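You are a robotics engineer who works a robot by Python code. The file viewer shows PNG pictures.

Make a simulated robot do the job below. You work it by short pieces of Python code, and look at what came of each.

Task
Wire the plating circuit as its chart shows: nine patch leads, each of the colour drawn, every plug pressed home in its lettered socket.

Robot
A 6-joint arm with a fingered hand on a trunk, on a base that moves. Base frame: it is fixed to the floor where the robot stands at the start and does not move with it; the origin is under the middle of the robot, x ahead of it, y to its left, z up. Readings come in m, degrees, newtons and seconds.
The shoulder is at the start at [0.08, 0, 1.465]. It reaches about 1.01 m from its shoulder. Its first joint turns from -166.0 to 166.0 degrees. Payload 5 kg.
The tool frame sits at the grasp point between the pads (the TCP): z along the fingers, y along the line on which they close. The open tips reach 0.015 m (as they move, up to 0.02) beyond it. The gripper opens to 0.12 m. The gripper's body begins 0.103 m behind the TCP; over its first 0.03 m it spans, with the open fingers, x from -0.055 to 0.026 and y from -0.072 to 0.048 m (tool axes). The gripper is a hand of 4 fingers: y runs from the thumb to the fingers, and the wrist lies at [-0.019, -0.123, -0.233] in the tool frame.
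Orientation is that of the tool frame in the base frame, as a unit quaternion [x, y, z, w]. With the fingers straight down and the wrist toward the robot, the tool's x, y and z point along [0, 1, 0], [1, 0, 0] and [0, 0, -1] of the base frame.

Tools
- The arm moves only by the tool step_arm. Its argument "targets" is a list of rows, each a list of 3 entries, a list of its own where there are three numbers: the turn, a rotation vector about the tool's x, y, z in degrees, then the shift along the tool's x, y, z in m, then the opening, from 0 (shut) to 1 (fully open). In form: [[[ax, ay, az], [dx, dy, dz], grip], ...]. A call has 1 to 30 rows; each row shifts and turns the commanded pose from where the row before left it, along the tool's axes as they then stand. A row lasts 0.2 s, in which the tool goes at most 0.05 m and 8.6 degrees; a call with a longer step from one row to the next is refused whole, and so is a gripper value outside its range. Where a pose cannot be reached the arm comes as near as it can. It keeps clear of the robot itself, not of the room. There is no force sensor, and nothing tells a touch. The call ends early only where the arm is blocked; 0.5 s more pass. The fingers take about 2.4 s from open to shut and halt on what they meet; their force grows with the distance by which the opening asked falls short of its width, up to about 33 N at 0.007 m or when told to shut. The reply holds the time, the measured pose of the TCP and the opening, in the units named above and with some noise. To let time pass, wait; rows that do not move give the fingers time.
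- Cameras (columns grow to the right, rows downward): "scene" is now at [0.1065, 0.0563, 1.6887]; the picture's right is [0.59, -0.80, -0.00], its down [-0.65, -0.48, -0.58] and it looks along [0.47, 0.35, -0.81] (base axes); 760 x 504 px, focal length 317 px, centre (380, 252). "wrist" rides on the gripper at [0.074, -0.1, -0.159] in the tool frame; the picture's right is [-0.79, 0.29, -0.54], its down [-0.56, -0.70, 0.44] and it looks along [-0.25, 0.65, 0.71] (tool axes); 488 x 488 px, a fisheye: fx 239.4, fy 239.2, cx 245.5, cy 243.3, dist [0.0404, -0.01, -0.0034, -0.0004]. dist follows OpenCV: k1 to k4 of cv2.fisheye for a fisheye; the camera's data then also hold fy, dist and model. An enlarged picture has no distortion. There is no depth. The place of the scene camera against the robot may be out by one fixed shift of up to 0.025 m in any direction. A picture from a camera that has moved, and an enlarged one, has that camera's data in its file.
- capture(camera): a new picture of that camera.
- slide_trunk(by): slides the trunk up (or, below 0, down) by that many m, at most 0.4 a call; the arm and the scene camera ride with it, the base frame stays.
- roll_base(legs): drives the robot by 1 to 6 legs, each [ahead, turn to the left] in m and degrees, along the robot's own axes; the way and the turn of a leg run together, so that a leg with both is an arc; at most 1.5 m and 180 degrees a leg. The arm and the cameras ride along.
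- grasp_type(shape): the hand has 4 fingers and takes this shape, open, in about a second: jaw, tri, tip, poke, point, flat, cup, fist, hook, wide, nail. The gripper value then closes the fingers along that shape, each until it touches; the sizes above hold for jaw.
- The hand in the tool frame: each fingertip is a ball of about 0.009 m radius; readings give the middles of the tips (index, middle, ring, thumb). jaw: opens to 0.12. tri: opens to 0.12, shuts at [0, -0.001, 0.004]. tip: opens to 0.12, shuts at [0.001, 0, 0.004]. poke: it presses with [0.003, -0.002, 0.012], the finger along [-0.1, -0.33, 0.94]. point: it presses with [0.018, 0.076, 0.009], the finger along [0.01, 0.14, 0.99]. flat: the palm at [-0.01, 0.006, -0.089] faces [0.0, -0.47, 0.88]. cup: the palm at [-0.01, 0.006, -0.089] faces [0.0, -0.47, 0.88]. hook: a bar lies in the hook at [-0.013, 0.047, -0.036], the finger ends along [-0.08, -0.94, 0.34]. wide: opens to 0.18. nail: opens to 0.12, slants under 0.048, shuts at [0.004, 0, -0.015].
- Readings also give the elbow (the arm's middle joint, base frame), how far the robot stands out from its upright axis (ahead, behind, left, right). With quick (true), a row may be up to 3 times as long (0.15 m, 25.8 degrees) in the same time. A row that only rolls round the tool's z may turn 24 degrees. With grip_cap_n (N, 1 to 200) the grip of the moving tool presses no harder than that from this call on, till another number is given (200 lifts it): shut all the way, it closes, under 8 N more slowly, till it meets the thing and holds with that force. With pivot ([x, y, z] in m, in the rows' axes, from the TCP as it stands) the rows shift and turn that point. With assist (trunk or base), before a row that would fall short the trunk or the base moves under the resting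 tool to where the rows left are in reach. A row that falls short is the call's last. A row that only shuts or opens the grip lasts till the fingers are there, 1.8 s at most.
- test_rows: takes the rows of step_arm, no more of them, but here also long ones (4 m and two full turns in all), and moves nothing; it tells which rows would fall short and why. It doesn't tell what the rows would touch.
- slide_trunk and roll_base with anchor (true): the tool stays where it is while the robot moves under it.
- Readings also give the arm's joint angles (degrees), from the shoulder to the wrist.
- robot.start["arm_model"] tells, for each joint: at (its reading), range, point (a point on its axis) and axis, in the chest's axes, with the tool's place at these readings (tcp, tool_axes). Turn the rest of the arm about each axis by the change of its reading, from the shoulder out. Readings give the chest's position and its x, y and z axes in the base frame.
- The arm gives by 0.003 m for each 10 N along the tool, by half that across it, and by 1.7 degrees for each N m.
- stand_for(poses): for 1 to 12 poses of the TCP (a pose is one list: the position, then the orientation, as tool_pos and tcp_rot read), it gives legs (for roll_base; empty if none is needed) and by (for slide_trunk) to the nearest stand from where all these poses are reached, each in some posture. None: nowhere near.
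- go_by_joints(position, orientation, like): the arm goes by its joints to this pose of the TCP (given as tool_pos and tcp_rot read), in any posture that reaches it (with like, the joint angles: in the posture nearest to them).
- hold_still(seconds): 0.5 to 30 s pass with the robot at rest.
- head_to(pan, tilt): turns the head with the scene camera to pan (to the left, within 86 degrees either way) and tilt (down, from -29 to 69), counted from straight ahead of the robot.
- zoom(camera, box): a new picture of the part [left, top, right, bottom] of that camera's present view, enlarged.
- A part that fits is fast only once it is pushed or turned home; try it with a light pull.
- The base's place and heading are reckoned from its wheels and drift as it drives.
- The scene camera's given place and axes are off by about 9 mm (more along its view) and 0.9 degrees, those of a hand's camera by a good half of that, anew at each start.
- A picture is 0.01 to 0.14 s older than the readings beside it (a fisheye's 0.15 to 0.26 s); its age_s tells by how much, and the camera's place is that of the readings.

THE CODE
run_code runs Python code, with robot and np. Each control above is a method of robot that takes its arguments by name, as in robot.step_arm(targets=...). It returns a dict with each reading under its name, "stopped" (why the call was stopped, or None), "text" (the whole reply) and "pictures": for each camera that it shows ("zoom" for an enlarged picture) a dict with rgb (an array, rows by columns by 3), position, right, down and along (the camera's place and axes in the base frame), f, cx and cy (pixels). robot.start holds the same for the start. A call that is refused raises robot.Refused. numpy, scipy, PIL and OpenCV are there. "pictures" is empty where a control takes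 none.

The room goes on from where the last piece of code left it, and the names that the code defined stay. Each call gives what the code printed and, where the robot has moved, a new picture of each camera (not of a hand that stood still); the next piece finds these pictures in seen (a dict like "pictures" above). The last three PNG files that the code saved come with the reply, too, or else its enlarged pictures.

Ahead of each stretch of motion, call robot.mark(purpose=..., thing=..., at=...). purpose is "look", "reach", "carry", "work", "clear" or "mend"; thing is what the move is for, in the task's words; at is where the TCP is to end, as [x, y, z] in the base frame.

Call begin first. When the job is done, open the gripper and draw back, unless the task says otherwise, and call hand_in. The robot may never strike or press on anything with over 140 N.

Request:
begin()

```text
The code runs in /workdir/runs/start0.
time: 0.0
tool_pos: [0.5863, -0.1039, 1.1483]
tcp_rot: [0.707, 0.707, 0.0, 0.0]
grip_width: 0.1195
shape: jaw
fingertips: [[0.0084, 0.0677, 0.0045], [-0.0142, 0.0688, 0.0051], [-0.0353, 0.0683, 0.0002], [0.0004, -0.0691, 0.002]]
joint angles: [17.9, 23.6, 0.0, 126.2, 11.7, -113.7, -9.7]
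elbow: [0.2715, -0.0616, 1.107]
trunk travel left (down, up): [-0.744, 0.096]
robot x, y, heading: [0.0055, 0.0016, 0.3]
stands out: [0.678, 0.296, 0.338, 0.338]
chest position: [-0.001, -0.001, 1.4651]
chest axes: [[1.0, 0.0, -0.0001], [0.0, 1.0, 0.0], [0.0001, 0.0, 1.0]]
head pan, tilt: [36.4, 54.3]
at 0 s; pictures: scene, wrist
```

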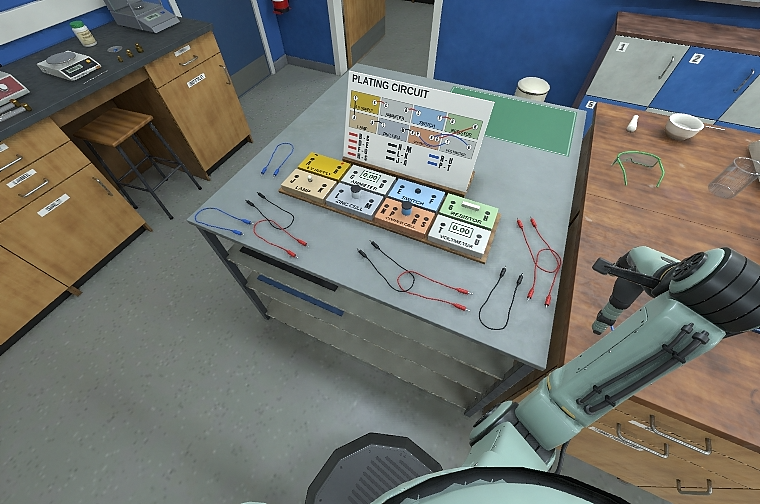

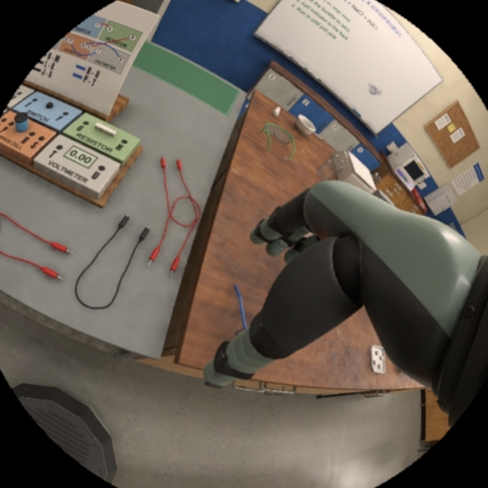

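```python
from PIL import Image
import json
print({k:v for k,v in robot.start.items() if k not in('pictures',)})
def save(rgb,name,s=1):
    im=Image.fromarray(np.asarray(rgb).astype(np.uint8))
    if s!=1: im=im.resize((int(im.width*s),int(im.height*s)),Image.LANCZOS)
    im.save(name)
for k,p in robot.start['pictures'].items():
    print(k,{a:b for a,b in p.items() if a!='rgb'})
z1=robot.zoom(camera='scene',box=[335,65,505,200]); 
z2=robot.zoom(camera='scene',box=[270,140,390,230]); 
z3=robot.zoom(camera='scene',box=[375,170,505,270]); 
print(z1['text'])
print({a:b for a,b in z1['pictures']['zoom'].items() if a!='rgb'}, z1['pictures']['zoom']['rgb'].shape)
```

```text
{'stopped': None, 'text': 'time: 0.0\ntool_pos: [0.5863, -0.1039, 1.1483]\ntcp_rot: [0.707, 0.707, 0.0, 0.0]\ngrip_width: 0.1195\nshape: jaw\nfingertips: [[0.0084, 0.0677, 0.0045], [-0.0142, 0.0688, 0.0051], [-0.0353, 0.0683, 0.0002], [0.0004, -0.0691, 0.002]]\njoint angles: [17.9, 23.6, 0.0, 126.2, 11.7, -113.7, -9.7]\nelbow: [0.2715, -0.0616, 1.107]\ntrunk travel left (down, up): [-0.744, 0.096]\nrobot x, y, heading: [0.0055, 0.0016, 0.3]\nstands out: [0.678, 0.296, 0.338, 0.338]\nchest position: [-0.001, -0.001, 1.4651]\nchest axes: [[1.0, 0.0, -0.0001], [0.0, 1.0, 0.0], [0.0001, 0.0, 1.0]]\nhead pan, tilt: [36.4, 54.3]', 'time': 0.0, 'tool_pos': [0.5863, -0.1039, 1.1483], 'tcp_rot': [0.707, 0.707, 0.0, 0.0], 'grip_width': 0.1195, 'shape': 'jaw', 'fingertips': [[0.0084, 0.0677, 0.0045], [-0.0142, 0.0688, 0.0051], [-0.0353, 0.0683, 0.0002], [0.0004, -0.0691, 0.002]], 'joint angles': [17.9, 23.6, 0.0, 126.2, 11.7, -113.7, -9.7], 'elbow': [0.2715, -0.0616, 1.107], 'trunk travel left (down, up)': [-0.744, 0.096], 'robot x, y, heading': [0.0055, 0.0016, 0.3], 'stands out': [0.678, 0.296, 0.338, 0.338], 'chest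 position': [-0.001, -0.001, 1.4651], 'chest axes': [[1.0, 0.0, -0.0001], [0.0, 1.0, 0.0], [0.0001, 0.0, 1.0]], 'head pan, tilt': [36.4, 54.3], 'arm_model': {'at': [17.91, 23.56, 0.0, 126.21, 11.65, -113.68, -9.72], 'range': [[-164.0, 164.0], [-66.0, 124.0], [0.0, 0.0], [2.0, 147.0], [-164.0, 164.0], [-115.0, 115.0], [-172.0, 172.0]], 'point': [[0.0799, 0.0001, 0.1051], [0.0799, 0.0001, 0.0001], [0.1263, -0.015, -0.1119], [0.2685, -0.0609, -0.3576], [0.3524, -0.088, -0.2831], [0.4631, -0.1238, -0.0834], [0.5053, -0.1238, -0.1393]], 'axis': [[0.0001, 0.0, -1.0], [-0.3075, -0.9515, 0.0], [0.0, 0.0, 0.0], [-0.3075, -0.9515, 0.0], [0.479, -0.1548, 0.8641], [-0.1351, -0.9856, -0.1017], [0.6019, -0.0001, -0.7986]], 'slides': [False, False, False, False, False, False, False], 'tcp': [0.5861, -0.1044, -0.3164], 'tool_axes': [[0.0003, 1.0, 0.0001], [1.0, -0.0003, 0.0001], [0.0001, 0.0001, -1.0]]}}
scene {'position': array([0.1065, 0.0563, 1.6887]), 'right': array([ 5.934e-01, -8.049e-01, -1.000e-04]), 'down': array([-0.6537, -0.4819, -0.5834]), 'along': array([ 0.4695,  0.3463, -0.8122]), 'f': 317.2, 'cx': 380.0, 'cy': 252.0, 'age_s': 0.023}
wrist {'position': array([ 0.485 , -0.0307,  1.3062]), 'right': array([ 0.2877, -0.7896,  0.542 ]), 'down': array([-0.6997, -0.5597, -0.4441]), 'along': array([ 0.654 , -0.2514, -0.7135]), 'f': 239.4, 'cx': 245.5, 'cy': 243.3, 'fy': 239.2, 'dist': array([ 0.0404, -0.01  , -0.0034, -0.0004]), 'model': 'fisheye', 'age_s': 0.159}
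3.73 times; it has an f, cx and cy of its own
{'position': array([0.1065, 0.0563, 1.6887]), 'right': array([ 5.934e-01, -8.049e-01, -1.000e-04]), 'down': array([-0.6537, -0.4819, -0.5834]), 'along': array([ 0.4695,  0.3463, -0.8122]), 'f': 1184.1, 'cx': 230.7, 'cy': 698.1, 'age_s': 0.023} (504, 760, 3)
at 0 s; pictures: 002_zoom.png, 003_zoom.png, 004_zoom.png
```

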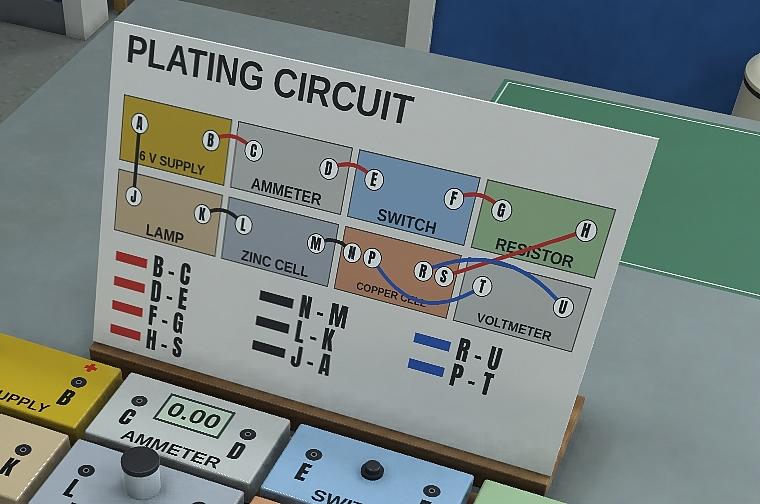

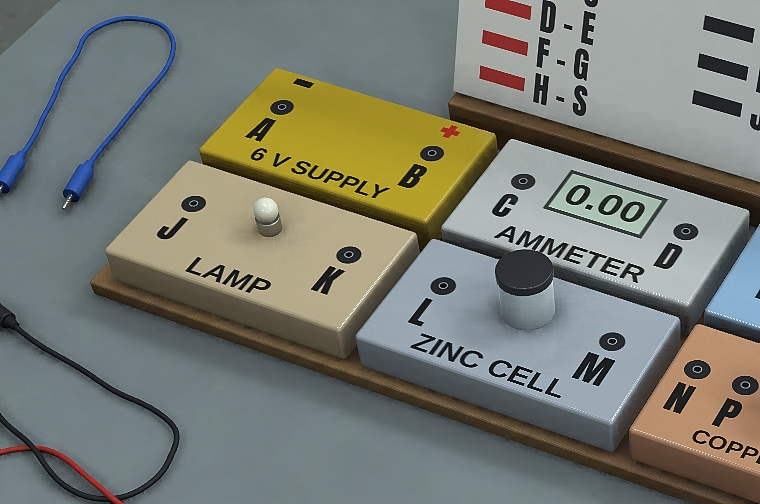

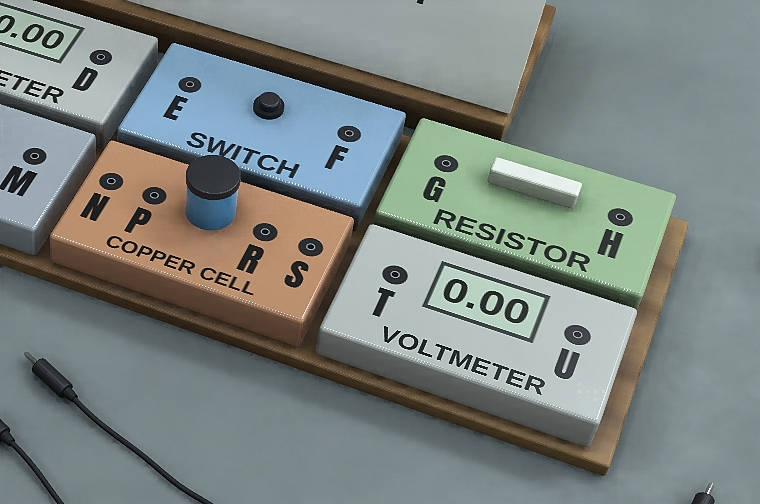

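```python
z4=robot.zoom(camera='scene',box=[185,135,335,275]); 
z5=robot.zoom(camera='scene',box=[345,225,485,325]); 
z6=robot.zoom(camera='scene',box=[460,205,600,340]); 
```

```text
at 0 s; pictures: 005_zoom.png, 006_zoom.png, 007_zoom.png
```

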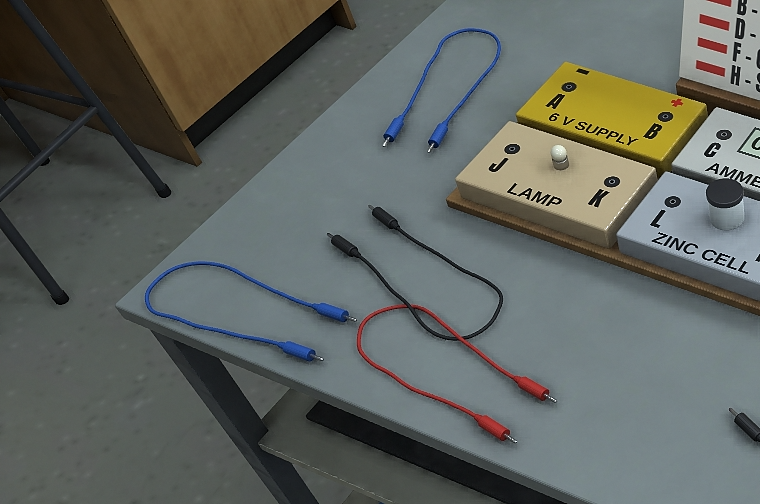

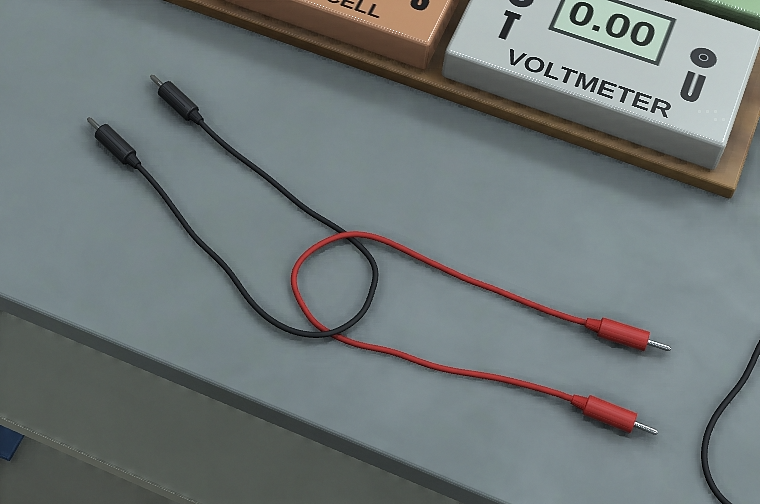

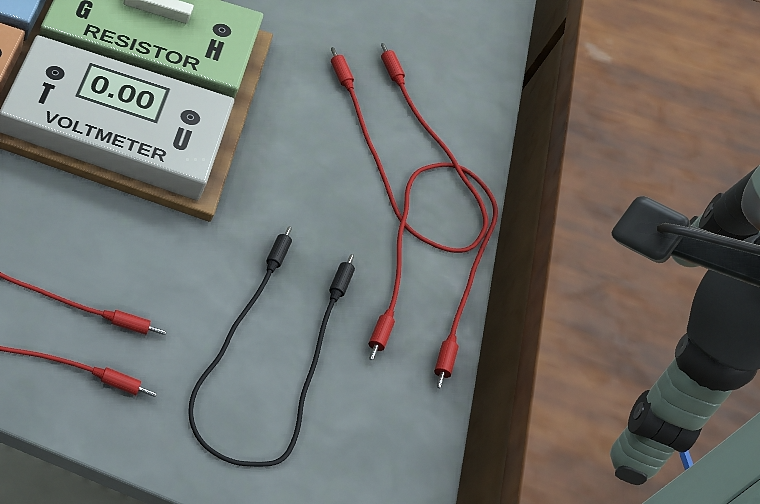

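```python
import cv2
from scipy.spatial.transform import Rotation as Rot
np.set_printoptions(precision=4,suppress=True,linewidth=160)
def camR(p): return np.stack([p['right'],p['down'],p['along']],1)
def ray(p,uv):
    u,v=uv
    if p.get('model')=='fisheye':
        K=np.array([[p['f'],0,p['cx']],[0,p['fy'],p['cy']],[0,0,1.]])
        x=(u-p['cx'])/p['f'];y=(v-p['cy'])/p['fy'];td=np.hypot(x,y);k=p['dist'];t=td
        for i in range(30): t=td/(1+k[0]*t**2+k[1]*t**4+k[2]*t**6+k[3]*t**8)
        d=np.array([np.sin(t)*x/td,np.sin(t)*y/td,np.cos(t)])
    else: d=np.array([(u-p['cx'])/p['f'],(v-p['cy'])/p['f'],1.])
    d=camR(p)@d
    return np.array(p['position']),d/np.linalg.norm(d)
def proj(p,X):
    c=(np.atleast_2d(X)-p['position'])@camR(p)
    if p.get('model')=='fisheye':
        r=np.hypot(c[:,0],c[:,1]);t=np.arctan2(r,c[:,2]);k=p['dist'];td=t*(1+k[0]*t**2+k[1]*t**4+k[2]*t**6+k[3]*t**8)
        o=np.stack([p['cx']+p['f']*td*c[:,0]/r,p['cy']+p['fy']*td*c[:,1]/r],1)
    else: o=np.stack([p['cx']+p['f']*c[:,0]/c[:,2],p['cy']+p['f']*c[:,1]/c[:,2]],1)
    return o[0] if np.ndim(X)==1 else o
def tri(obs):
    A=np.zeros((3,3));b=np.zeros(3);rs=[ray(p,uv) for p,uv in obs]
    for o,d in rs:
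        M=np.eye(3)-np.outer(d,d);A+=M;b+=M@o
    X=np.linalg.solve(A,b)
    return X,[float(np.linalg.norm(np.cross(X-o,d))) for o,d in rs]
def onz(p,uv,z):
    o,d=ray(p,uv);return o+d*(z-o[2])/d[2]
Z={i:z['pictures']['zoom'] for i,z in enumerate([z1,z2,z3,z4,z5,z6],1)}
w1=robot.zoom(camera='wrist',box=[0,80,150,220])['pictures']['zoom']
w2=robot.zoom(camera='wrist',box=[30,140,210,320])['pictures']['zoom']
w3=robot.zoom(camera='wrist',box=[180,170,400,400])['pictures']['zoom']
print({a:b for a,b in w1.items() if a!='rgb'},w1['rgb'].shape)
```

```text
{'position': array([ 0.485 , -0.0307,  1.3062]), 'right': array([ 0.2877, -0.7896,  0.542 ]), 'down': array([-0.6997, -0.5597, -0.4441]), 'along': array([ 0.654 , -0.2514, -0.7135]), 'f': 239.0, 'cx': 512.3, 'cy': 512.3, 'age_s': 0.159} (488, 488, 3)
at 0 s; pictures: 008_zoom.png, 009_zoom.png, 010_zoom.png
```

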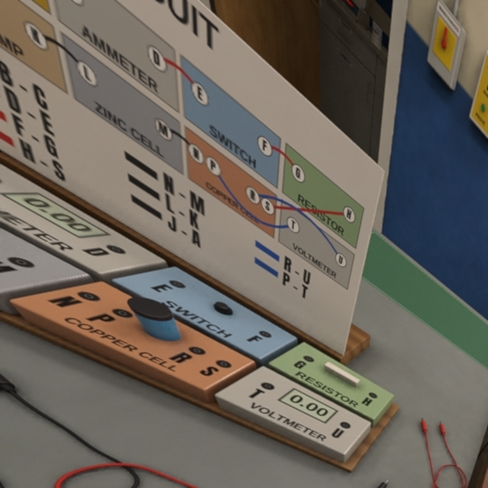

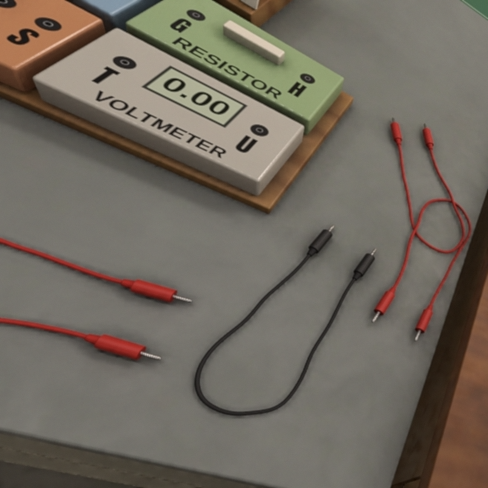

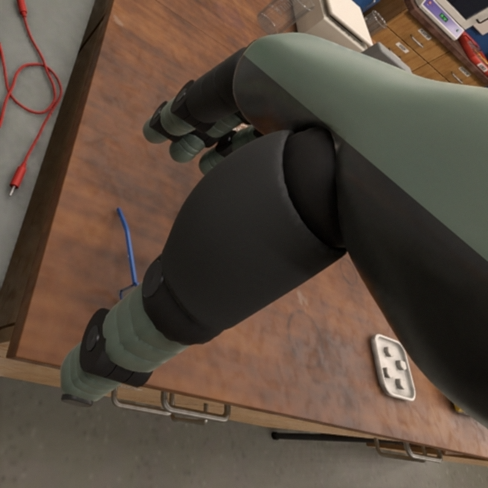

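```python
for n,a,b in [('T',(Z[3],(395,275)),(w2,(125,62))),('U',(Z[3],(577.5,335)),(w2,(259.5,130))),('G',(Z[3],(446,163.5)),(w2,(195.5,15))),('H',(Z[3],(620,217)),(w2,(307,78))),('S',(Z[3],(310,247)),(w2,(41,8))),
  ('redtip1',(Z[5],(670,349)),(w2,(191,301))),('redtip2',(Z[5],(657,432)),(w2,(161,358.5))),('blk1',(Z[6],(290,226)),(w2,(334,226))),('blk2',(Z[6],(352.5,254)),(w2,(375.5,249))),
  ('r3',(Z[6],(372,359)),(w2,(374,321))),('r4',(Z[6],(440,388)),(w2,(416,340))),('r5',(Z[6],(333,47)),(w2,(393,118))),('boardcorner',(Z[3],(607,474)),(w2,(270,212))),
  ('chartTR',(Z[1],(658,139)),(w1,(383,171))),('chartBR',(Z[3],(508,112)),(w1,(343,357))),('cucap',(Z[3],(213,175)),(w1,(149,308)))]:
    X,e=tri([a,b]);print(n,X,np.round(e,4))
```

```text
T [0.7561 0.2864 0.9214] [0.0008 0.0008]
U [0.766  0.1698 0.937 ] [0.0003 0.0003]
G [0.856  0.3065 0.9235] [0.0016 0.0016]
H [0.8643 0.1902 0.9381] [0.0024 0.0024]
S [0.7422 0.3401 0.9312] [0.0055 0.0055]
redtip1 [0.6082 0.103  0.894 ] [0.0064 0.0064]
redtip2 [0.5629 0.0871 0.8857] [0.0074 0.0074]
blk1 [0.7258 0.0631 0.9263] [0.0023 0.0023]
blk2 [0.7162 0.0166 0.9449] [0.0037 0.0037]
r3 [ 0.6649 -0.0258  0.9152] [0.0085 0.0085]
r4 [ 0.6727 -0.0713  0.9121] [0.0103 0.0103]
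r5 [0.9131 0.1074 0.9252] [0.0045 0.0045]
boardcorner [0.7104 0.1155 0.9082] [0.0036 0.0036]
chartTR [1.0498 0.3307 1.1715] [0.0073 0.0073]
chartBR [0.9334 0.2997 0.9111] [0.0043 0.0043]
cucap [0.7397 0.4154 0.9445] [0.0001 0.0001]
at 0 s; pictures: none, as the robot has not moved
```

```python
def ortho(ps,z,x0,x1,y0,y1,res=0.001,grid=0.1):
    xs=np.arange(x1,x0,-res);ys=np.arange(y1,y0,-res)
    XX,YY=np.meshgrid(xs,ys,indexing='ij');P=np.stack([XX.ravel(),YY.ravel(),np.full(XX.size,z)],1)
    out=np.zeros(XX.shape+(3,),np.uint8)
    for p in ps:
        uv=proj(p,P).reshape(XX.shape+(2,)).astype(np.float32);h,w=p['rgb'].shape[:2]
        m=(uv[...,0]>1)&(uv[...,0]<w-2)&(uv[...,1]>1)&(uv[...,1]<h-2)&(((P-p['position'])@p['along']).reshape(XX.shape)>0)
        im=cv2.remap(np.ascontiguousarray(p['rgb']).astype(np.uint8),uv[...,0]-.5,uv[...,1]-.5,cv2.INTER_LINEAR);out[m]=im[m]
    if grid:
        for x in np.arange(np.ceil(x0/grid)*grid,x1,grid):
            r=int(round((x1-x)/res));cv2.line(out,(0,r),(12,r),(255,255,0),1);cv2.putText(out,'%.2f'%x,(14,r+4),0,0.4,(255,255,0),1)
            for y in np.arange(np.ceil(y0/grid)*grid,y1,grid):
                c=int(round((y1-y)/res));cv2.drawMarker(out,(c,r),(255,255,0),cv2.MARKER_CROSS,5,1)
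        for y in np.arange(np.ceil(y0/grid)*grid,y1,grid):
            c=int(round((y1-y)/res));cv2.putText(out,'%.2f'%y,(c-14,12),0,0.4,(255,255,0),1)
    return out
S0=robot.start['pictures']['scene']
save(ortho([S0]+[Z[i] for i in (1,4,5,6,2,3)],0.89,0.3,1.3,-0.25,1.25,0.00125),'o.png')
```

```text
at 0 s; pictures: o.png
```

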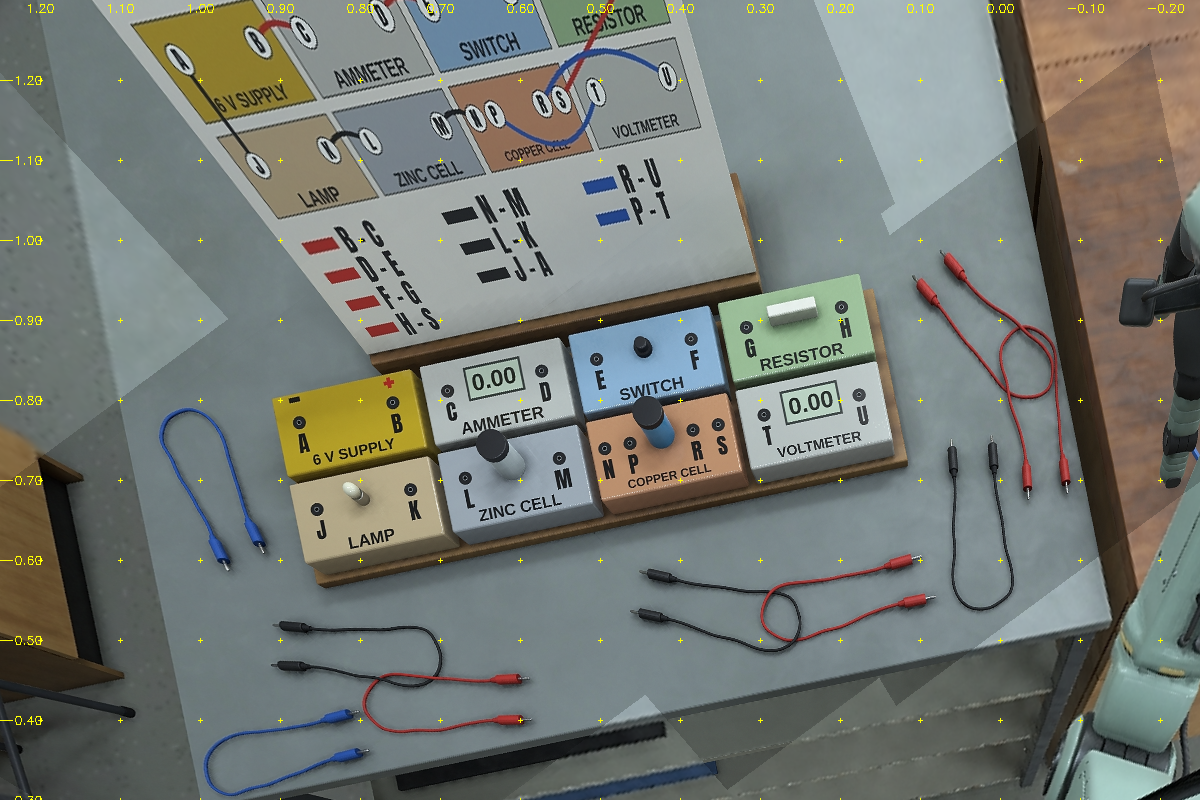

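```python
AM=robot.start['arm_model']
Q0=np.array(AM['at']);PT=np.array(AM['point']);AX=np.array(AM['axis']);RNG=np.array(AM['range'])
T0=np.eye(4);T0[:3,:3]=Rot.from_matrix(np.array(AM['tool_axes']).T).as_matrix();T0[:3,3]=AM['tcp']
JI=[0,1,3,4,5,6]
def rotm(a,t):
    K=np.array([[0,-a[2],a[1]],[a[2],0,-a[0]],[-a[1],a[0],0]]);return np.eye(3)+np.sin(t)*K+(1-np.cos(t))*K@K
def fk(q,full=False):
    R=np.eye(3);t=np.zeros(3);ps=[];ax=[]
    for j in JI:
        a=AX[j]/np.linalg.norm(AX[j]);ps.append(R@PT[j]+t);ax.append(R@a)
        Rj=rotm(a,np.radians(q[j]-Q0[j]));t=t+R@(PT[j]-Rj@PT[j]);R=R@Rj
    p=R@T0[:3,3]+t;Rr=R@T0[:3,:3]
    return (p,Rr,np.array(ps),np.array(ax)) if full else (p,Rr)
def ik(p,R,q,it=60):
    q=np.array(q,float)
    for i in range(it):
        pc,Rc,ps,ax=fk(q,True);e=np.r_[p-pc,0.3*Rot.from_matrix(R@Rc.T).as_rotvec()]
        if np.linalg.norm(e)<2e-4: return q,True
        J=np.vstack([np.cross(ax,pc-ps).T,0.3*ax.T])
        dq=np.degrees(J.T@np.linalg.solve(J@J.T+1e-4*np.eye(6),e));m=np.abs(dq).max()
        if m>25:dq*=25/m
        q[JI]+=dq;q=np.clip(q,RNG[:,0],RNG[:,1])
    return q,False
print(fk([0,0,0,2,0,0,0],True))
c=robot.capture(camera='scene');print(c['text'],c.keys(),c['pictures']['scene']['position'])
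c=robot.capture(camera='wrist');print(c['pictures']['wrist']['position'],c['pictures']['wrist']['along'])
c=robot.capture(camera='wrist');print(c['pictures']['wrist']['position'],c['pictures']['wrist']['along'])
def zm(cam,u,v,h,w=None):
    w=w or h
    return robot.zoom(camera=cam,box=[u-w,v-h,u+w,v+h])['pictures']['zoom']
a=zm('scene',272,226,20,30);b=zm('scene',405,281,20,30);c=zm('scene',547,262,20,30)
print(a['f'],a['rgb'].shape)
```

```text
(array([ 0.059 ,  0.0194, -1.0094]), array([[ 0.0001,  0.8192, -0.5736],
       [ 1.    , -0.0001,  0.    ],
       [-0.    , -0.5736, -0.8192]]), array([[ 0.0799,  0.0001,  0.1051],
       [ 0.0799,  0.0001,  0.0001],
       [ 0.1186,  0.    , -0.407 ],
       [ 0.0838,  0.    , -0.5171],
       [ 0.0919,  0.    , -0.748 ],
       [ 0.0944,  0.    , -0.818 ]]), array([[ 0.0001,  0.    , -1.    ],
       [ 0.    , -1.    ,  0.    ],
       [ 0.    , -1.    ,  0.    ],
       [ 0.035 , -0.    , -0.9994],
       [-0.0001, -1.    ,  0.    ],
       [ 0.0349, -0.0001, -0.9994]]))
taken dict_keys(['stopped', 'text', 'taken', 'pictures']) [0.1065 0.0563 1.6887]
[ 0.485  -0.0307  1.3062] [ 0.654  -0.2514 -0.7135]
[ 0.485  -0.0307  1.3062] [ 0.654  -0.2514 -0.7135]
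3996.2 (504, 760, 3)
at 0 s; pictures: 014_zoom.png, 015_zoom.png, 016_zoom.png
```

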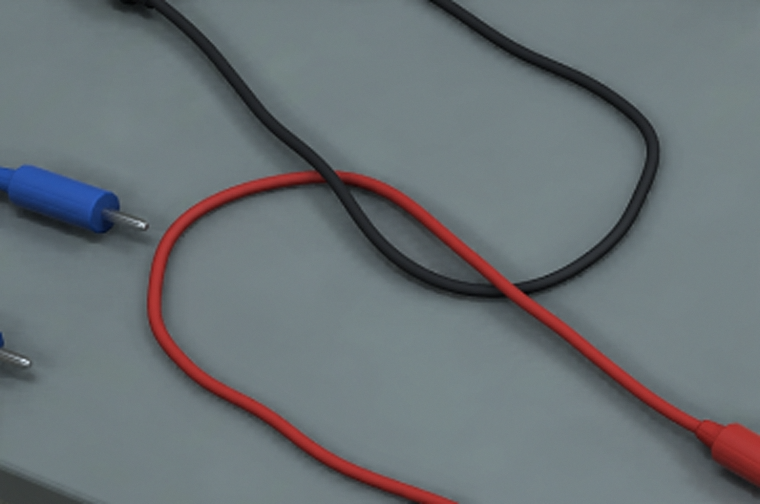

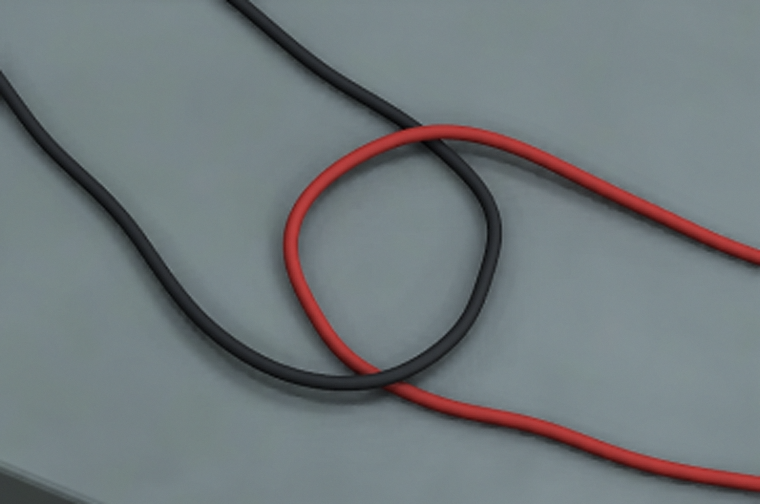

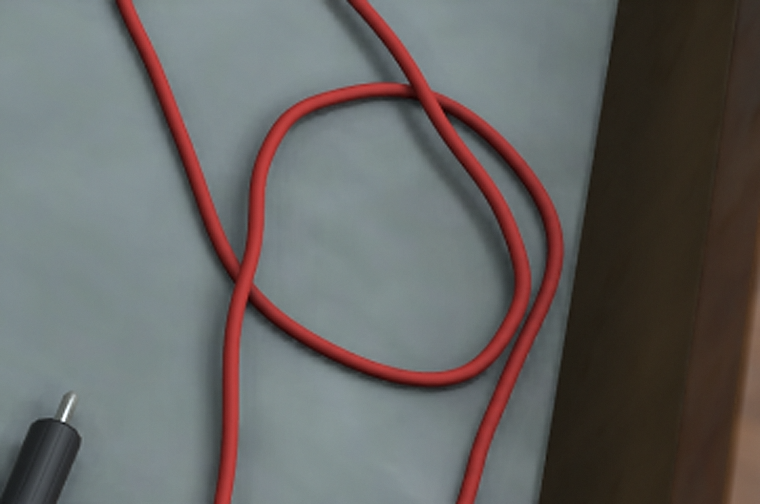

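```python
TH=np.radians(12.0);UU=np.array([np.cos(TH),np.sin(TH),0]);VV=np.array([-np.sin(TH),np.cos(TH),0]);UP=np.array([0,0,1.])
def uv(X): return np.array([X@UU,X@VV,X[2]])
def xy(u,v,z): return u*UU+v*VV+z*UP
sp={'A':(2,282,107),'B':(2,432,154),'C':(2,523,181.5),'D':(2,686,231.5),'J':(2,193.5,203.5),'K':(2,349,255),'L':(2,443,286),'M':(2,612,341),
'N':(3,111,181.5),'P':(3,154.5,196),'R':(3,265,232),'S':(3,310,247),'T':(3,395,275),'U':(3,577.5,335),'E':(3,189.5,84.5),'F':(3,349,133.5),'G':(3,446,163.5),'H':(3,620,217)}
SK0={k:onz(Z[i],(a,b),0.925) for k,(i,a,b) in sp.items()}
for k,X in SK0.items():print(k,X,uv(X))
def o2(c,r):
    X=np.array([1.3-r*.00125,1.25-c*.00125,0.89]);o=S0['position'];return o+(X-o)*(0.897-o[2])/(0.89-o[2])
pl={'b1a':((220,550),(227,570)),'b1b':((253,533),(264,553)),'b2a':((338,716),(359,713)),'b2b':((348,754),(369,750)),
'kLa':((293,626),(273,625)),'kLb':((290,665),(271,665)),'rLa':((508,679),(529,678)),'rLb':((511,719),(531,719)),
'kMa':((659,575),(640,571)),'kMb':((651,614),(631,611)),'rMa':((900,561),(921,558)),'rMb':((913,601),(935,598)),
'kRa':((953,460),(951,439)),'kRb':((993,457),(993,436)),'rNa':((1026,476),(1029,499)),'rNb':((1064,470),(1067,494)),'rFa':((926,290),(913,275)),'rFb':((953,265),(941,251))}
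PL0={}
for k,(a,b) in pl.items():
    A=o2(*a);B=o2(*b);d=B-A;PL0[k]=(A,d/np.linalg.norm(d));print(k,uv(A),round(np.degrees(np.arctan2(d@VV,d@UU))),np.linalg.norm(d).round(4))
WC=np.array([-0.0194,-0.123,-0.233])
def Rpick(a,tilt=45,case=1):
    # tool z leans from straight down toward the pin direction a by tilt
    a=np.array([a[0],a[1],0.]);a/=np.linalg.norm(a);t=np.radians(tilt)
    z=a*np.sin(t)-UP*np.cos(t);x=case*(a*np.cos(t)+UP*np.sin(t));return np.stack([x,np.cross(z,x),z],1)
def Rins(psi,tilt=45,case=1):
    h=np.cos(np.radians(psi))*VV-np.sin(np.radians(psi))*UU;t=np.radians(tilt)
    z=-h*np.sin(t)-UP*np.cos(t);x=case*(h*np.cos(t)-UP*np.sin(t));return np.stack([x,np.cross(z,x),z],1)
def Rz(d): return rotm(UP,np.radians(d))
def iks(p,R,ch,hd):
    pc=Rz(hd).T@(p-ch);Rc=Rz(hd).T@R;w=pc+Rc@WC
    j1=-np.degrees(np.arctan2(w[1],w[0]-0.08));out=[]
    r=np.hypot(w[0]-.08,w[1]);D=np.hypot(r,w[2]);L1=0.4089;L2=0.3421
    if D>L1+L2-0.002:return []
    e=np.degrees(np.arccos((D*D-L1*L1-L2*L2)/(2*L1*L2)));j4=e+5.43+4.48+2
    j2=np.degrees(np.arctan2(r,-w[2])-np.arctan2(L2*np.sin(np.radians(e)),L1+L2*np.cos(np.radians(e))))-5.43
    q=np.array([j1,j2,0,j4,0,0,0]);p0,R0,ps,ax=fk(q,True)
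    f=ax[3];fl=Rc@np.array([0,.602,.7985]);j6=np.degrees(np.arccos(np.clip(f@fl,-1,1)))
    for s in (1,-1):
        n=s*np.cross(f,fl);j5=np.degrees(np.arctan2(np.cross(ax[4],n)@f,ax[4]@n))
        q=np.array([j1,j2,0,j4,j5,s*j6,0]);p1,R1,ps1,ax1=fk(q,True)
        rv=Rot.from_matrix(Rc@R1.T).as_rotvec();q[6]=np.degrees(rv@ax1[5]);out.append(q)
    return out
def marg(q): return min(np.minimum(q-RNG[:,0],RNG[:,1]-q)[JI])
for q in iks(np.array([0.5863,-0.1039,1.1483]),T0[:3,:3],np.array([0,0,1.465]),0):print(q,fk(q)[0],marg(q))
```

```text
A [0.7432 0.8408 0.925 ] [0.9018 0.6679 0.925 ]
B [0.7664 0.7284 0.925 ] [0.9011 0.5532 0.925 ]
C [0.7807 0.6635 0.925 ] [0.9016 0.4866 0.925 ]
D [0.8048 0.551  0.925 ] [0.9018 0.3716 0.925 ]
J [0.6394 0.8196 0.925 ] [0.7958 0.6688 0.925 ]
K [0.6628 0.7074 0.925 ] [0.7954 0.5542 0.925 ]
L [0.6765 0.6423 0.925 ] [0.7953 0.4876 0.925 ]
M [0.7007 0.5303 0.925 ] [0.7956 0.373  0.925 ]
N [0.7118 0.4755 0.925 ] [0.7951 0.3171 0.925 ]
P [0.7181 0.4451 0.925 ] [0.7949 0.286  0.925 ]
R [0.7342 0.3702 0.925 ] [0.7951 0.2094 0.925 ]
S [0.7404 0.3402 0.925 ] [0.795  0.1789 0.925 ]
T [0.752  0.2851 0.925 ] [0.7949 0.1225 0.925 ]
U [0.7761 0.1715 0.925 ] [0.7948 0.0064 0.925 ]
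E [0.8187 0.4856 0.925 ] [0.9017 0.3047 0.925 ]
F [0.8429 0.3725 0.925 ] [0.9019 0.1891 0.925 ]
G [0.8568 0.3064 0.925 ] [0.9018 0.1215 0.925 ]
H [0.8811 0.1928 0.925 ] [0.9019 0.0054 0.925 ]
b1a [0.7958 0.8194 0.897 ] -173 0.0263
b1b [0.8079 0.775  0.897 ] -163 0.0283
b2a [0.5642 0.7191 0.897 ] -94 0.0263
b2b [0.5156 0.7168 0.897 ] -91 0.0265
kLa [0.6849 0.7505 0.897 ] 75 0.0248
kLb [0.6384 0.7642 0.897 ] 78 0.0235
rLa [0.5653 0.5036 0.897 ] -99 0.026
rLb [0.516  0.5102 0.897 ] -102 0.0248
kMa [0.6524 0.2938 0.897 ] 66 0.0241
kMb [0.6072 0.3135 0.897 ] 69 0.0251
rMa [ 0.6073 -0.0019  0.897 ] -94 0.0263
rMb [ 0.5555 -0.0074  0.897 ] -94 0.0275
kRa [ 0.7161 -0.0922  0.897 ] -7 0.0261
kRb [ 0.7094 -0.1414  0.897 ] -12 0.026
rNa [ 0.6779 -0.1765  0.897 ] 175 0.0287
rNb [ 0.6754 -0.2241  0.897 ] 175 0.03
rFa [ 0.9291 -0.1032  0.897 ] 29 0.0246
rFb [ 0.9524 -0.1424  0.897 ] 29 0.0228
[  17.8314   23.5176    0.      126.2096 -168.4017  113.6224  170.3164] [ 0.5862 -0.1038 -0.3167] -4.40165473365164
[  17.8314   23.5176    0.      126.2096   11.5983 -113.6224   -9.6858] [ 0.5862 -0.1038 -0.3167] 1.3775746652977858
at 0 s; pictures: none, as the robot has not moved
```

```python
def best(p,R,ch,hd):
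    s=iks(p,R,ch,hd)
    return [(round(marg(q)),q) for q in s]
def table(bu,bv,h,hd):
    ch=xy(bu,bv,h);print('stand',bu,bv,h,hd)
    for case in (1,-1):
        print(' case',case,' '.join('%s:%s'%(k,'/'.join(str(m) for m,q in best(A,Rpick(d,45,case),ch,hd+12)) or '-') for k,(A,d) in PL0.items() if k[-1]=='a'))
    for psi in (0,45,90,135):
        print(' psi',psi,' '.join('%s:%s'%(k,'/'.join(str(m) for m,q in best(SK0[k]+[0,0,.02],Rins(psi),ch,hd+12)) or '-') for k in 'AJCLENGTHU'))
for h in (1.465,1.55):
  for bv in (0.0,0.3,0.6): table(0.12,bv,h,0)
```

```text
stand 0.12 0.0 1.465 0
 case 1 b1a:- b2a:- kLa:- rLa:- kMa:2/44 rMa:-18/-18 kRa:35/44 rNa:- rFa:-3/65
 case -1 b1a:- b2a:- kLa:- rLa:- kMa:14/14 rMa:7/32 kRa:36/36 rNa:- rFa:-
 psi 0 A:- J:- C:- L:- E:- N:21/21 G:15/40 T:6/34 H:2/49 U:-4/40
 psi 45 A:- J:- C:- L:4/36 E:6/56 N:5/57 G:0/68 T:2/48 H:-15/64 U:-14/44
 psi 90 A:- J:- C:10/27 L:-7/64 E:16/63 N:8/59 G:27/53 T:25/48 H:33/46 U:32/39
 psi 135 A:- J:- C:- L:37/32 E:- N:31/31 G:- T:15/15 H:- U:8/8
stand 0.12 0.3 1.465 0
 case 1 b1a:- b2a:- kLa:4/63 rLa:- kMa:-4/40 rMa:-1/-5 kRa:7/61 rNa:- rFa:-
 case -1 b1a:- b2a:15/15 kLa:28/8 rLa:7/7 kMa:-11/-11 rMa:7/40 kRa:26/13 rNa:- rFa:-
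 psi 0 A:- J:- C:- L:13/31 E:2/49 N:-3/39 G:-1/60 T:6/53 H:8/58 U:11/61
 psi 45 A:-5/41 J:-1/57 C:7/68 L:10/53 E:-15/64 N:-12/44 G:5/67 T:7/49 H:18/63 U:19/56
 psi 90 A:13/56 J:4/64 C:24/58 L:20/52 E:33/46 N:32/40 G:38/29 T:27/27 H:- U:24/24
 psi 135 A:- J:36/33 C:- L:20/20 E:- N:8/8 G:- T:- H:- U:-
stand 0.12 0.6 1.465 0
 case 1 b1a:- b2a:-21/-21 kLa:13/44 rLa:-21/-21 kMa:16/36 rMa:- kRa:- rNa:- rFa:-
 case -1 b1a:- b2a:16/16 kLa:-2/-2 rLa:3/34 kMa:- rMa:-3/67 kRa:- rNa:- rFa:-
 psi 0 A:8/47 J:1/36 C:-7/56 L:-1/49 E:9/58 N:12/60 G:14/21 T:-5/65 H:- U:-16/36
 psi 45 A:-7/66 J:-5/45 C:-2/66 L:-1/46 E:18/63 N:18/57 G:- T:32/49 H:- U:-
 psi 90 A:30/50 J:29/44 C:37/37 L:30/30 E:- N:24/24 G:- T:- H:- U:-
 psi 135 A:- J:11/11 C:- L:6/-2 E:- N:- G:- T:- H:- U:-
stand 0.12 0.0 1.55 0
 case 1 b1a:- b2a:- kLa:- rLa:- kMa:10/60 rMa:- kRa:40/32 rNa:- rFa:11/42
 case -1 b1a:- b2a:- kLa:- rLa:- kMa:23/6 rMa:18/40 kRa:39/30 rNa:- rFa:-
 psi 0 A:- J:- C:- L:- E:- N:- G:- T:19/42 H:19/33 U:8/49
 psi 45 A:- J:- C:- L:- E:-1/31 N:-7/62 G:5/61 T:7/61 H:-14/66 U:-13/57
 psi 90 A:- J:- C:- L:-1/45 E:28/43 N:15/72 G:35/44 T:30/52 H:39/34 U:36/41
 psi 135 A:- J:- C:- L:- E:- N:39/17 G:- T:24/8 H:- U:20/-3
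stand 0.12 0.3 1.55 0
 case 1 b1a:- b2a:- kLa:15/63 rLa:- kMa:1/56 rMa:- kRa:17/66 rNa:- rFa:-
 case -1 b1a:- b2a:- kLa:- rLa:16/16 kMa:2/2 rMa:13/55 kRa:- rNa:- rFa:-
 psi 0 A:- J:- C:- L:27/41 E:19/33 N:9/49 G:1/43 T:-5/64 H:-5/35 U:8/70
 psi 45 A:- J:-1/51 C:12/55 L:12/66 E:-15/66 N:-11/57 G:13/60 T:13/62 H:29/44 U:25/60
 psi 90 A:30/31 J:10/66 C:32/49 L:26/59 E:39/34 N:36/42 G:- T:36/24 H:- U:26/7
 psi 135 A:- J:32/17 C:- L:29/13 E:- N:20/-2 G:- T:- H:- U:-
stand 0.12 0.6 1.55 0
 case 1 b1a:- b2a:- kLa:0/59 rLa:-5/-5 kMa:30/45 rMa:- kRa:- rNa:- rFa:-
 case -1 b1a:- b2a:24/24 kLa:12/-1 rLa:14/46 kMa:- rMa:6/47 kRa:- rNa:- rFa:-
 psi 0 A:- J:14/45 C:7/43 L:-4/59 E:-6/35 N:7/70 G:- T:1/46 H:- U:-
 psi 45 A:-3/64 J:-2/59 C:3/64 L:3/59 E:29/44 N:24/61 G:- T:27/27 H:- U:-
 psi 90 A:37/39 J:33/46 C:33/20 L:39/30 E:- N:32/9 G:- T:- H:- U:-
 psi 135 A:- J:21/4 C:- L:- E:- N:- G:- T:- H:- U:-
at 0 s; pictures: none, as the robot has not moved
```

```python
def ok(p,R,bu,bv,h,hd=0,br=1):
    s=iks(p,R,xy(bu,bv,h),hd+12)
    return marg(s[br]) if s else -99
bvs=np.arange(-0.1,0.91,0.1)
print('bv      ',' '.join('%4.1f'%b for b in bvs))
for k in ['b1a','b2a','kLa','rLa','kMa','rMa','kRa','rNa','rFa']:
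    A,d=PL0[k]
    for case in (1,-1):
        for h in (1.35,1.45,1.55):
            print(k,'%2d'%case,h,' '.join('%4d'%max(ok(A,Rpick(d,45,case),0.17,b,h),ok(A,Rpick(d,45,case),0.17,b,h,br=0)) for b in bvs).replace('-99','  .'))
```

```text
bv       -0.1  0.0  0.1  0.2  0.3  0.4  0.5  0.6  0.7  0.8  0.9
b1a  1 1.35    .    .    .    .    .    .    .    .    .    .    .
b1a  1 1.45    .    .    .    .    .    .    .    .    .    .    .
b1a  1 1.55    .    .    .    .    .    .    .    .    .    .    .
b1a -1 1.35    .    .    .    .    .    .    .    .    .    .   -5
b1a -1 1.45    .    .    .    .    .    .    .    .    .    .    .
b1a -1 1.55    .    .    .    .    .    .    .    .    .    .    .
b2a  1 1.35    .    .    .    .    .  -27  -40  -45  -44  -36  -27
b2a  1 1.45    .    .    .    .    .    .  -21  -29  -30  -25  -17
b2a  1 1.55    .    .    .    .    .    .    .   -7  -12  -10   -4
b2a -1 1.35    .    .    .    .   -4   -6   -4    0   10    9    8
b2a -1 1.45    .    .    .    .    6    2    3    9   19   24   23
b2a -1 1.55    .    .    .    .    .   13   13   18   29   42   41
kLa  1 1.35    .   35   58   54   40   29   22   19   21   27   22
kLa  1 1.45    .    .   51   69   54   43   37   34   36   41   32
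kLa  1 1.55    .    .    .   51   69   62   55   52   54   52   42
kLa -1 1.35    .    .    .   23   13    3   -6  -15  -23  -30  -32
kLa -1 1.45    .    .    .   31   22   12    2   -6  -14  -18  -18
kLa -1 1.55    .    .    .    .    .   23   13    5    0    0    .
rLa  1 1.35    .    .    .  -28  -40  -46  -44  -37  -28  -18   -7
rLa  1 1.45    .    .    .    .  -22  -29  -30  -26  -18   -8    1
rLa  1 1.55    .    .    .    .    .   -7  -12  -10   -4    4   15
rLa -1 1.35    .    .   -7   -9   -7   -1    8   11   10   13   22
rLa -1 1.45    .    .    3    0    0    6   17   26   25   28   35
rLa -1 1.55    .    .    .   11   10   16   27   43   42   46   53
kMa  1 1.35   31   21   15   13   17   24   23   20   20   25    .
kMa  1 1.45   45   36   30   29   32   39   33   29   30    .    .
kMa  1 1.55   54   54   47   45   49   51   42   39    .    .    .
kMa -1 1.35   13    3   -6  -16  -25  -31  -33  -26    .    .    .
kMa -1 1.45   22   11    1   -8  -16  -20  -19    .    .    .    .
kMa -1 1.55   32   21   11    2   -3   -4    .    .    .    .    .
rMa  1 1.35  -42  -39  -33  -24  -14   -4    5   17    .    .    .
rMa  1 1.45  -25  -26  -21  -14   -4    5   16    .    .    .    .
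rMa  1 1.55    .   -7   -5    0    8   20    .    .    .    .    .
rMa -1 1.35    6   16   13   13   17   26   38   54   63   28    .
rMa -1 1.45   15   26   28   28   31   39   51   68   51    .    .
rMa -1 1.55   24   36   45   45   49   57   70   55    .    .    .
kRa  1 1.35   19   24   24   28   37   49   65   54    .    .    .
kRa  1 1.45   28   39   39   43   51   64   62   24    .    .    .
kRa  1 1.55   38   39   44   61   69   59   30    .    .    .    .
kRa -1 1.35   22   21   13    9    9   13    .    .    .    .    .
kRa -1 1.45   36   31   23   18   18    .    .    .    .    .    .
kRa -1 1.55   38   39   32   28    .    .    .    .    .    .    .
rNa  1 1.35  -22  -18    .    .    .    .    .    .    .    .    .
rNa  1 1.45    .    .    .    .    .    .    .    .    .    .    .
rNa  1 1.55    .    .    .    .    .    .    .    .    .    .    .
rNa -1 1.35  -24  -16   -7    2   16    .    .    .    .    .    .
rNa -1 1.45  -13   -6    2   16    .    .    .    .    .    .    .
rNa -1 1.55    .    .    .    .    .    .    .    .    .    .    .
rFa  1 1.35   49   50   56   63   63   34    .    .    .    .    .
rFa  1 1.45   64   65   71   62   41    .    .    .    .    .    .
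rFa  1 1.55   59   57   49   30    .    .    .    .    .    .    .
rFa -1 1.35   18   15    .    .    .    .    .    .    .    .    .
rFa -1 1.45   29    .    .    .    .    .    .    .    .    .    .
rFa -1 1.55    .    .    .    .    .    .    .    .    .    .    .
at 0 s; pictures: none, as the robot has not moved
```

```python
tgt=xy(0.14,0.30,0);ang=np.degrees(np.arctan2(tgt[1],tgt[0]));dist=np.hypot(*tgt[:2]);print(tgt,ang,dist)
robot.mark(purpose='reach',thing='patch leads and the circuit board',at=list(tgt+Rz(12)@np.array([0.586,-0.104,1.148])))
r=robot.roll_base(legs=[[0,float(ang)],[float(dist),0],[0,float(12-ang)]]);print(r['text'])
r=robot.head_to(pan=0,tilt=55)
r=robot.grasp_type(shape='tip');print(r['text'])
```

```text
[0.0746 0.3226 0.    ] 76.98310652189998 0.33105890714493696
time: 9.5
tool_pos: [0.6561, 0.3703, 1.1486]
tcp_rot: [0.607, 0.795, 0.0, -0.001]
grip_width: 0.1198
shape: jaw
fingertips: [[0.0084, 0.0677, 0.0045], [-0.0142, 0.0688, 0.0051], [-0.0353, 0.0683, 0.0002], [0.0004, -0.0691, 0.002]]
joint angles: [18.0, 23.5, 0.0, 126.2, 11.7, -113.6, -9.7]
elbow: [0.336, 0.3301, 1.1074]
trunk travel left (down, up): [-0.744, 0.096]
robot x, y, heading: [0.0647, 0.315, 15.2]
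stands out: [0.678, 0.296, 0.338, 0.338]
chest position: [0.063, 0.3185, 1.4655]
chest axes: [[0.9652, 0.2616, 0.0], [-0.2616, 0.9652, 0.0002], [0.0001, -0.0002, 1.0]]
head pan, tilt: [36.4, 54.3]
time: 11.8
tool_pos: [0.656, 0.3703, 1.1488]
tcp_rot: [0.608, 0.794, 0.0, 0.0]
grip_width: 0.1131
shape: tip
fingertips: [[0.0012, 0.0674, 0.003], [-0.0122, -0.0041, -0.0502], [-0.0325, -0.0079, -0.0637], [-0.0002, -0.0699, 0.0022]]
joint angles: [17.9, 23.5, 0.0, 126.2, 11.6, -113.6, -9.7]
elbow: [0.336, 0.3301, 1.1074]
trunk travel left (down, up): [-0.744, 0.096]
robot x, y, heading: [0.0647, 0.315, 15.2]
stands out: [0.666, 0.296, 0.338, 0.338]
chest position: [0.0629, 0.3187, 1.4655]
chest axes: [[0.9652, 0.2616, 0.0], [-0.2616, 0.9652, 0.0], [0.0, 0.0, 1.0]]
head pan, tilt: [0.1, 54.9]
at 12 s; pictures: scene, wrist
```

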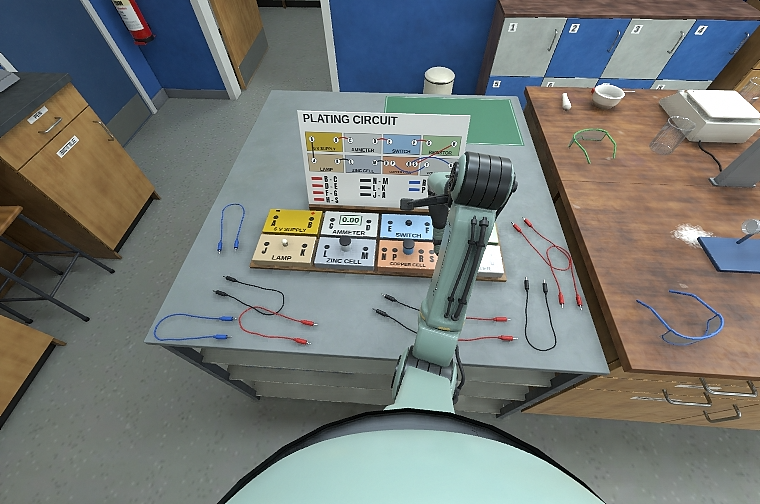

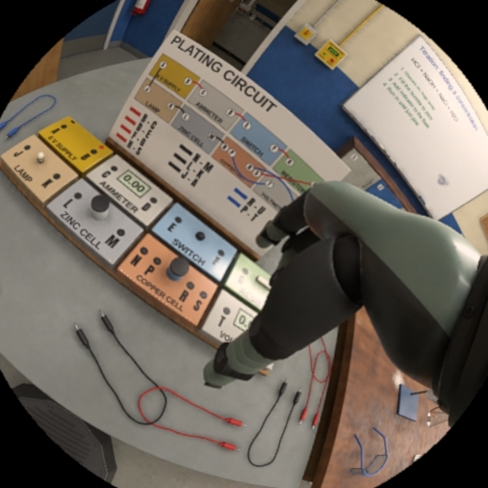

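```python
ST=r
def cur(cam): return robot.capture(camera=cam)['pictures'][cam]
W1=cur('wrist');S1=cur('scene')
a=zm('wrist',150,255,41);b=zm('wrist',232,432,30);c=zm('wrist',295,235,45)
print(a['f'],a['cx'],a['cy'],b['f'],c['f'])
print(S1['position'],S1['along'])
```

```text
1186.2 762.4 177.4 986.4 1214.4
[0.1822 0.352  1.6877] [ 0.5546  0.1514 -0.8183]
at 14 s; pictures: 023_zoom.png, 024_zoom.png, 025_zoom.png
```

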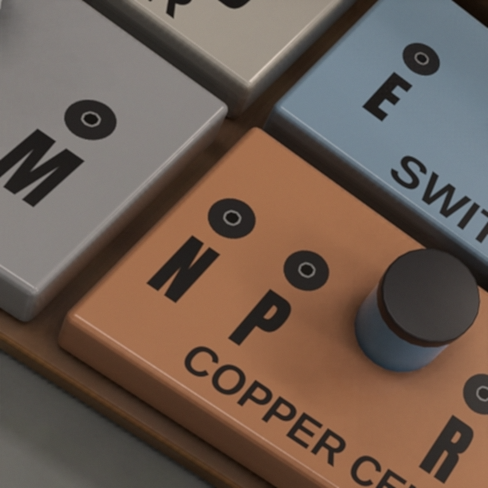

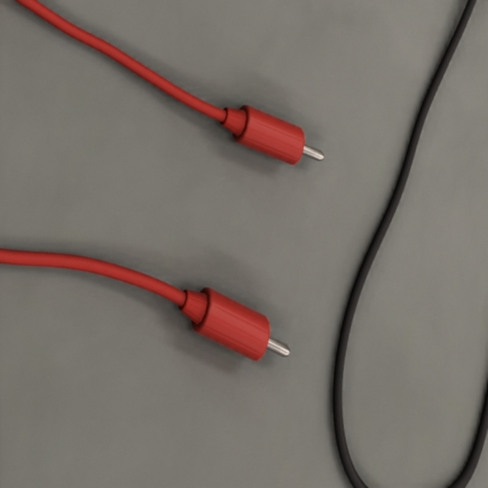

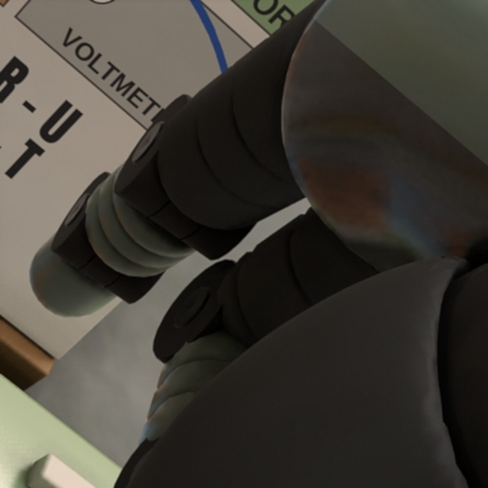

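```python
def look(cam,X,half,base=None):
    p=base or cur(cam);u,v=proj(p,np.array(X,float));H,W=p['rgb'].shape[:2]
    hw=half*(W/H)
    u=float(np.clip(u,hw,W-hw));v=float(np.clip(v,half,H-half))
    return robot.zoom(camera=cam,box=[u-hw,v-half,u+hw,v+half])['pictures']['zoom']
def patch(p,X,half=0.02,res=0.0002,e1=None,e2=None):
    e1=-VV if e1 is None else e1;e2=-UU if e2 is None else e2
    n=int(round(half/res));g=np.arange(-n,n+1)*res;A,B=np.meshgrid(g,g)
    P=X+A.reshape(-1,1)*e1+B.reshape(-1,1)*e2
    m=proj(p,P).reshape(2*n+1,2*n+1,2).astype(np.float32)
    return cv2.remap(np.ascontiguousarray(p['rgb']).astype(np.uint8),m[...,0]-.5,m[...,1]-.5,cv2.INTER_CUBIC)
def ringT(res,R=0.0087):
    n=int(0.0105/res);g=np.arange(-n,n+1)*res;r=np.hypot(*np.meshgrid(g,g))
    T=np.clip((r-R)/0.0008+.5,0,1)+0.35*np.exp(-((r-0.003)/0.0007)**2)
    return T.astype(np.float32),(r<0.0105).astype(np.float32),n
def findring(p,X,search=0.008,res=0.0002):
    T,M,n=ringT(res);im=patch(p,X,search+0.011,res);g=im.max(2).astype(np.float32)
    s=cv2.matchTemplate(g,T,cv2.TM_CCOEFF_NORMED,mask=M);s=np.nan_to_num(s,nan=0,posinf=0,neginf=0)
    i,j=np.unravel_index(np.argmax(s),s.shape);sc=s[i,j]
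    if not(0<i<s.shape[0]-1 and 0<j<s.shape[1]-1):return X,0,im
    di=.5*(s[i-1,j]-s[i+1,j])/(s[i-1,j]-2*sc+s[i+1,j]);dj=.5*(s[i,j-1]-s[i,j+1])/(s[i,j-1]-2*sc+s[i,j+1])
    c=(s.shape[0]-1)/2
    return X-VV*(j+dj-c)*res-UU*(i+di-c)*res,float(sc),im
zs=[look('scene',xy(u,v,0.9),55,S1) for u,v in [(0.85,0.72),(0.85,0.35),(0.85,-0.1),(0.6,0.7),(0.6,0.3),(0.6,-0.1)]]
def orthoT(ps,z,u0,u1,v0,v1,res=0.001,grid=0.1):
    us=np.arange(u1,u0,-res);vs=np.arange(v1,v0,-res)
    A,B=np.meshgrid(us,vs,indexing='ij');P=A.reshape(-1,1)*UU+B.reshape(-1,1)*VV+z*UP
    out=np.zeros(A.shape+(3,),np.uint8)
    for p in ps:
        m=proj(p,P).reshape(A.shape+(2,)).astype(np.float32);h,w=p['rgb'].shape[:2]
        k=(m[...,0]>1)&(m[...,0]<w-2)&(m[...,1]>1)&(m[...,1]<h-2)&(((P-p['position'])@p['along']).reshape(A.shape)>0)
        im=cv2.remap(np.ascontiguousarray(p['rgb']).astype(np.uint8),m[...,0]-.5,m[...,1]-.5,cv2.INTER_LINEAR);out[k]=im[k]
    if grid:
        for x in np.arange(np.ceil(u0/grid)*grid,u1,grid):
            r=int(round((u1-x)/res));cv2.putText(out,'%.2f'%x,(2,r+4),0,0.4,(255,255,0),1)
            for y in np.arange(np.ceil(v0/grid)*grid,v1,grid):
                c=int(round((v1-y)/res));cv2.drawMarker(out,(c,r),(255,255,0),cv2.MARKER_CROSS,5,1)
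        for y in np.arange(np.ceil(v0/grid)*grid,v1,grid):
            c=int(round((v1-y)/res));cv2.putText(out,'%.2f'%y,(c-14,12),0,0.4,(255,255,0),1)
    return out
save(orthoT([S1]+zs,0.925,0.45,1.05,-0.3,0.95,0.001),'o1.png')
save(orthoT([W1],0.925,0.45,1.05,-0.3,0.95,0.001),'o2.png')
```

```text
at 17 s; pictures: o1.png, o2.png
```

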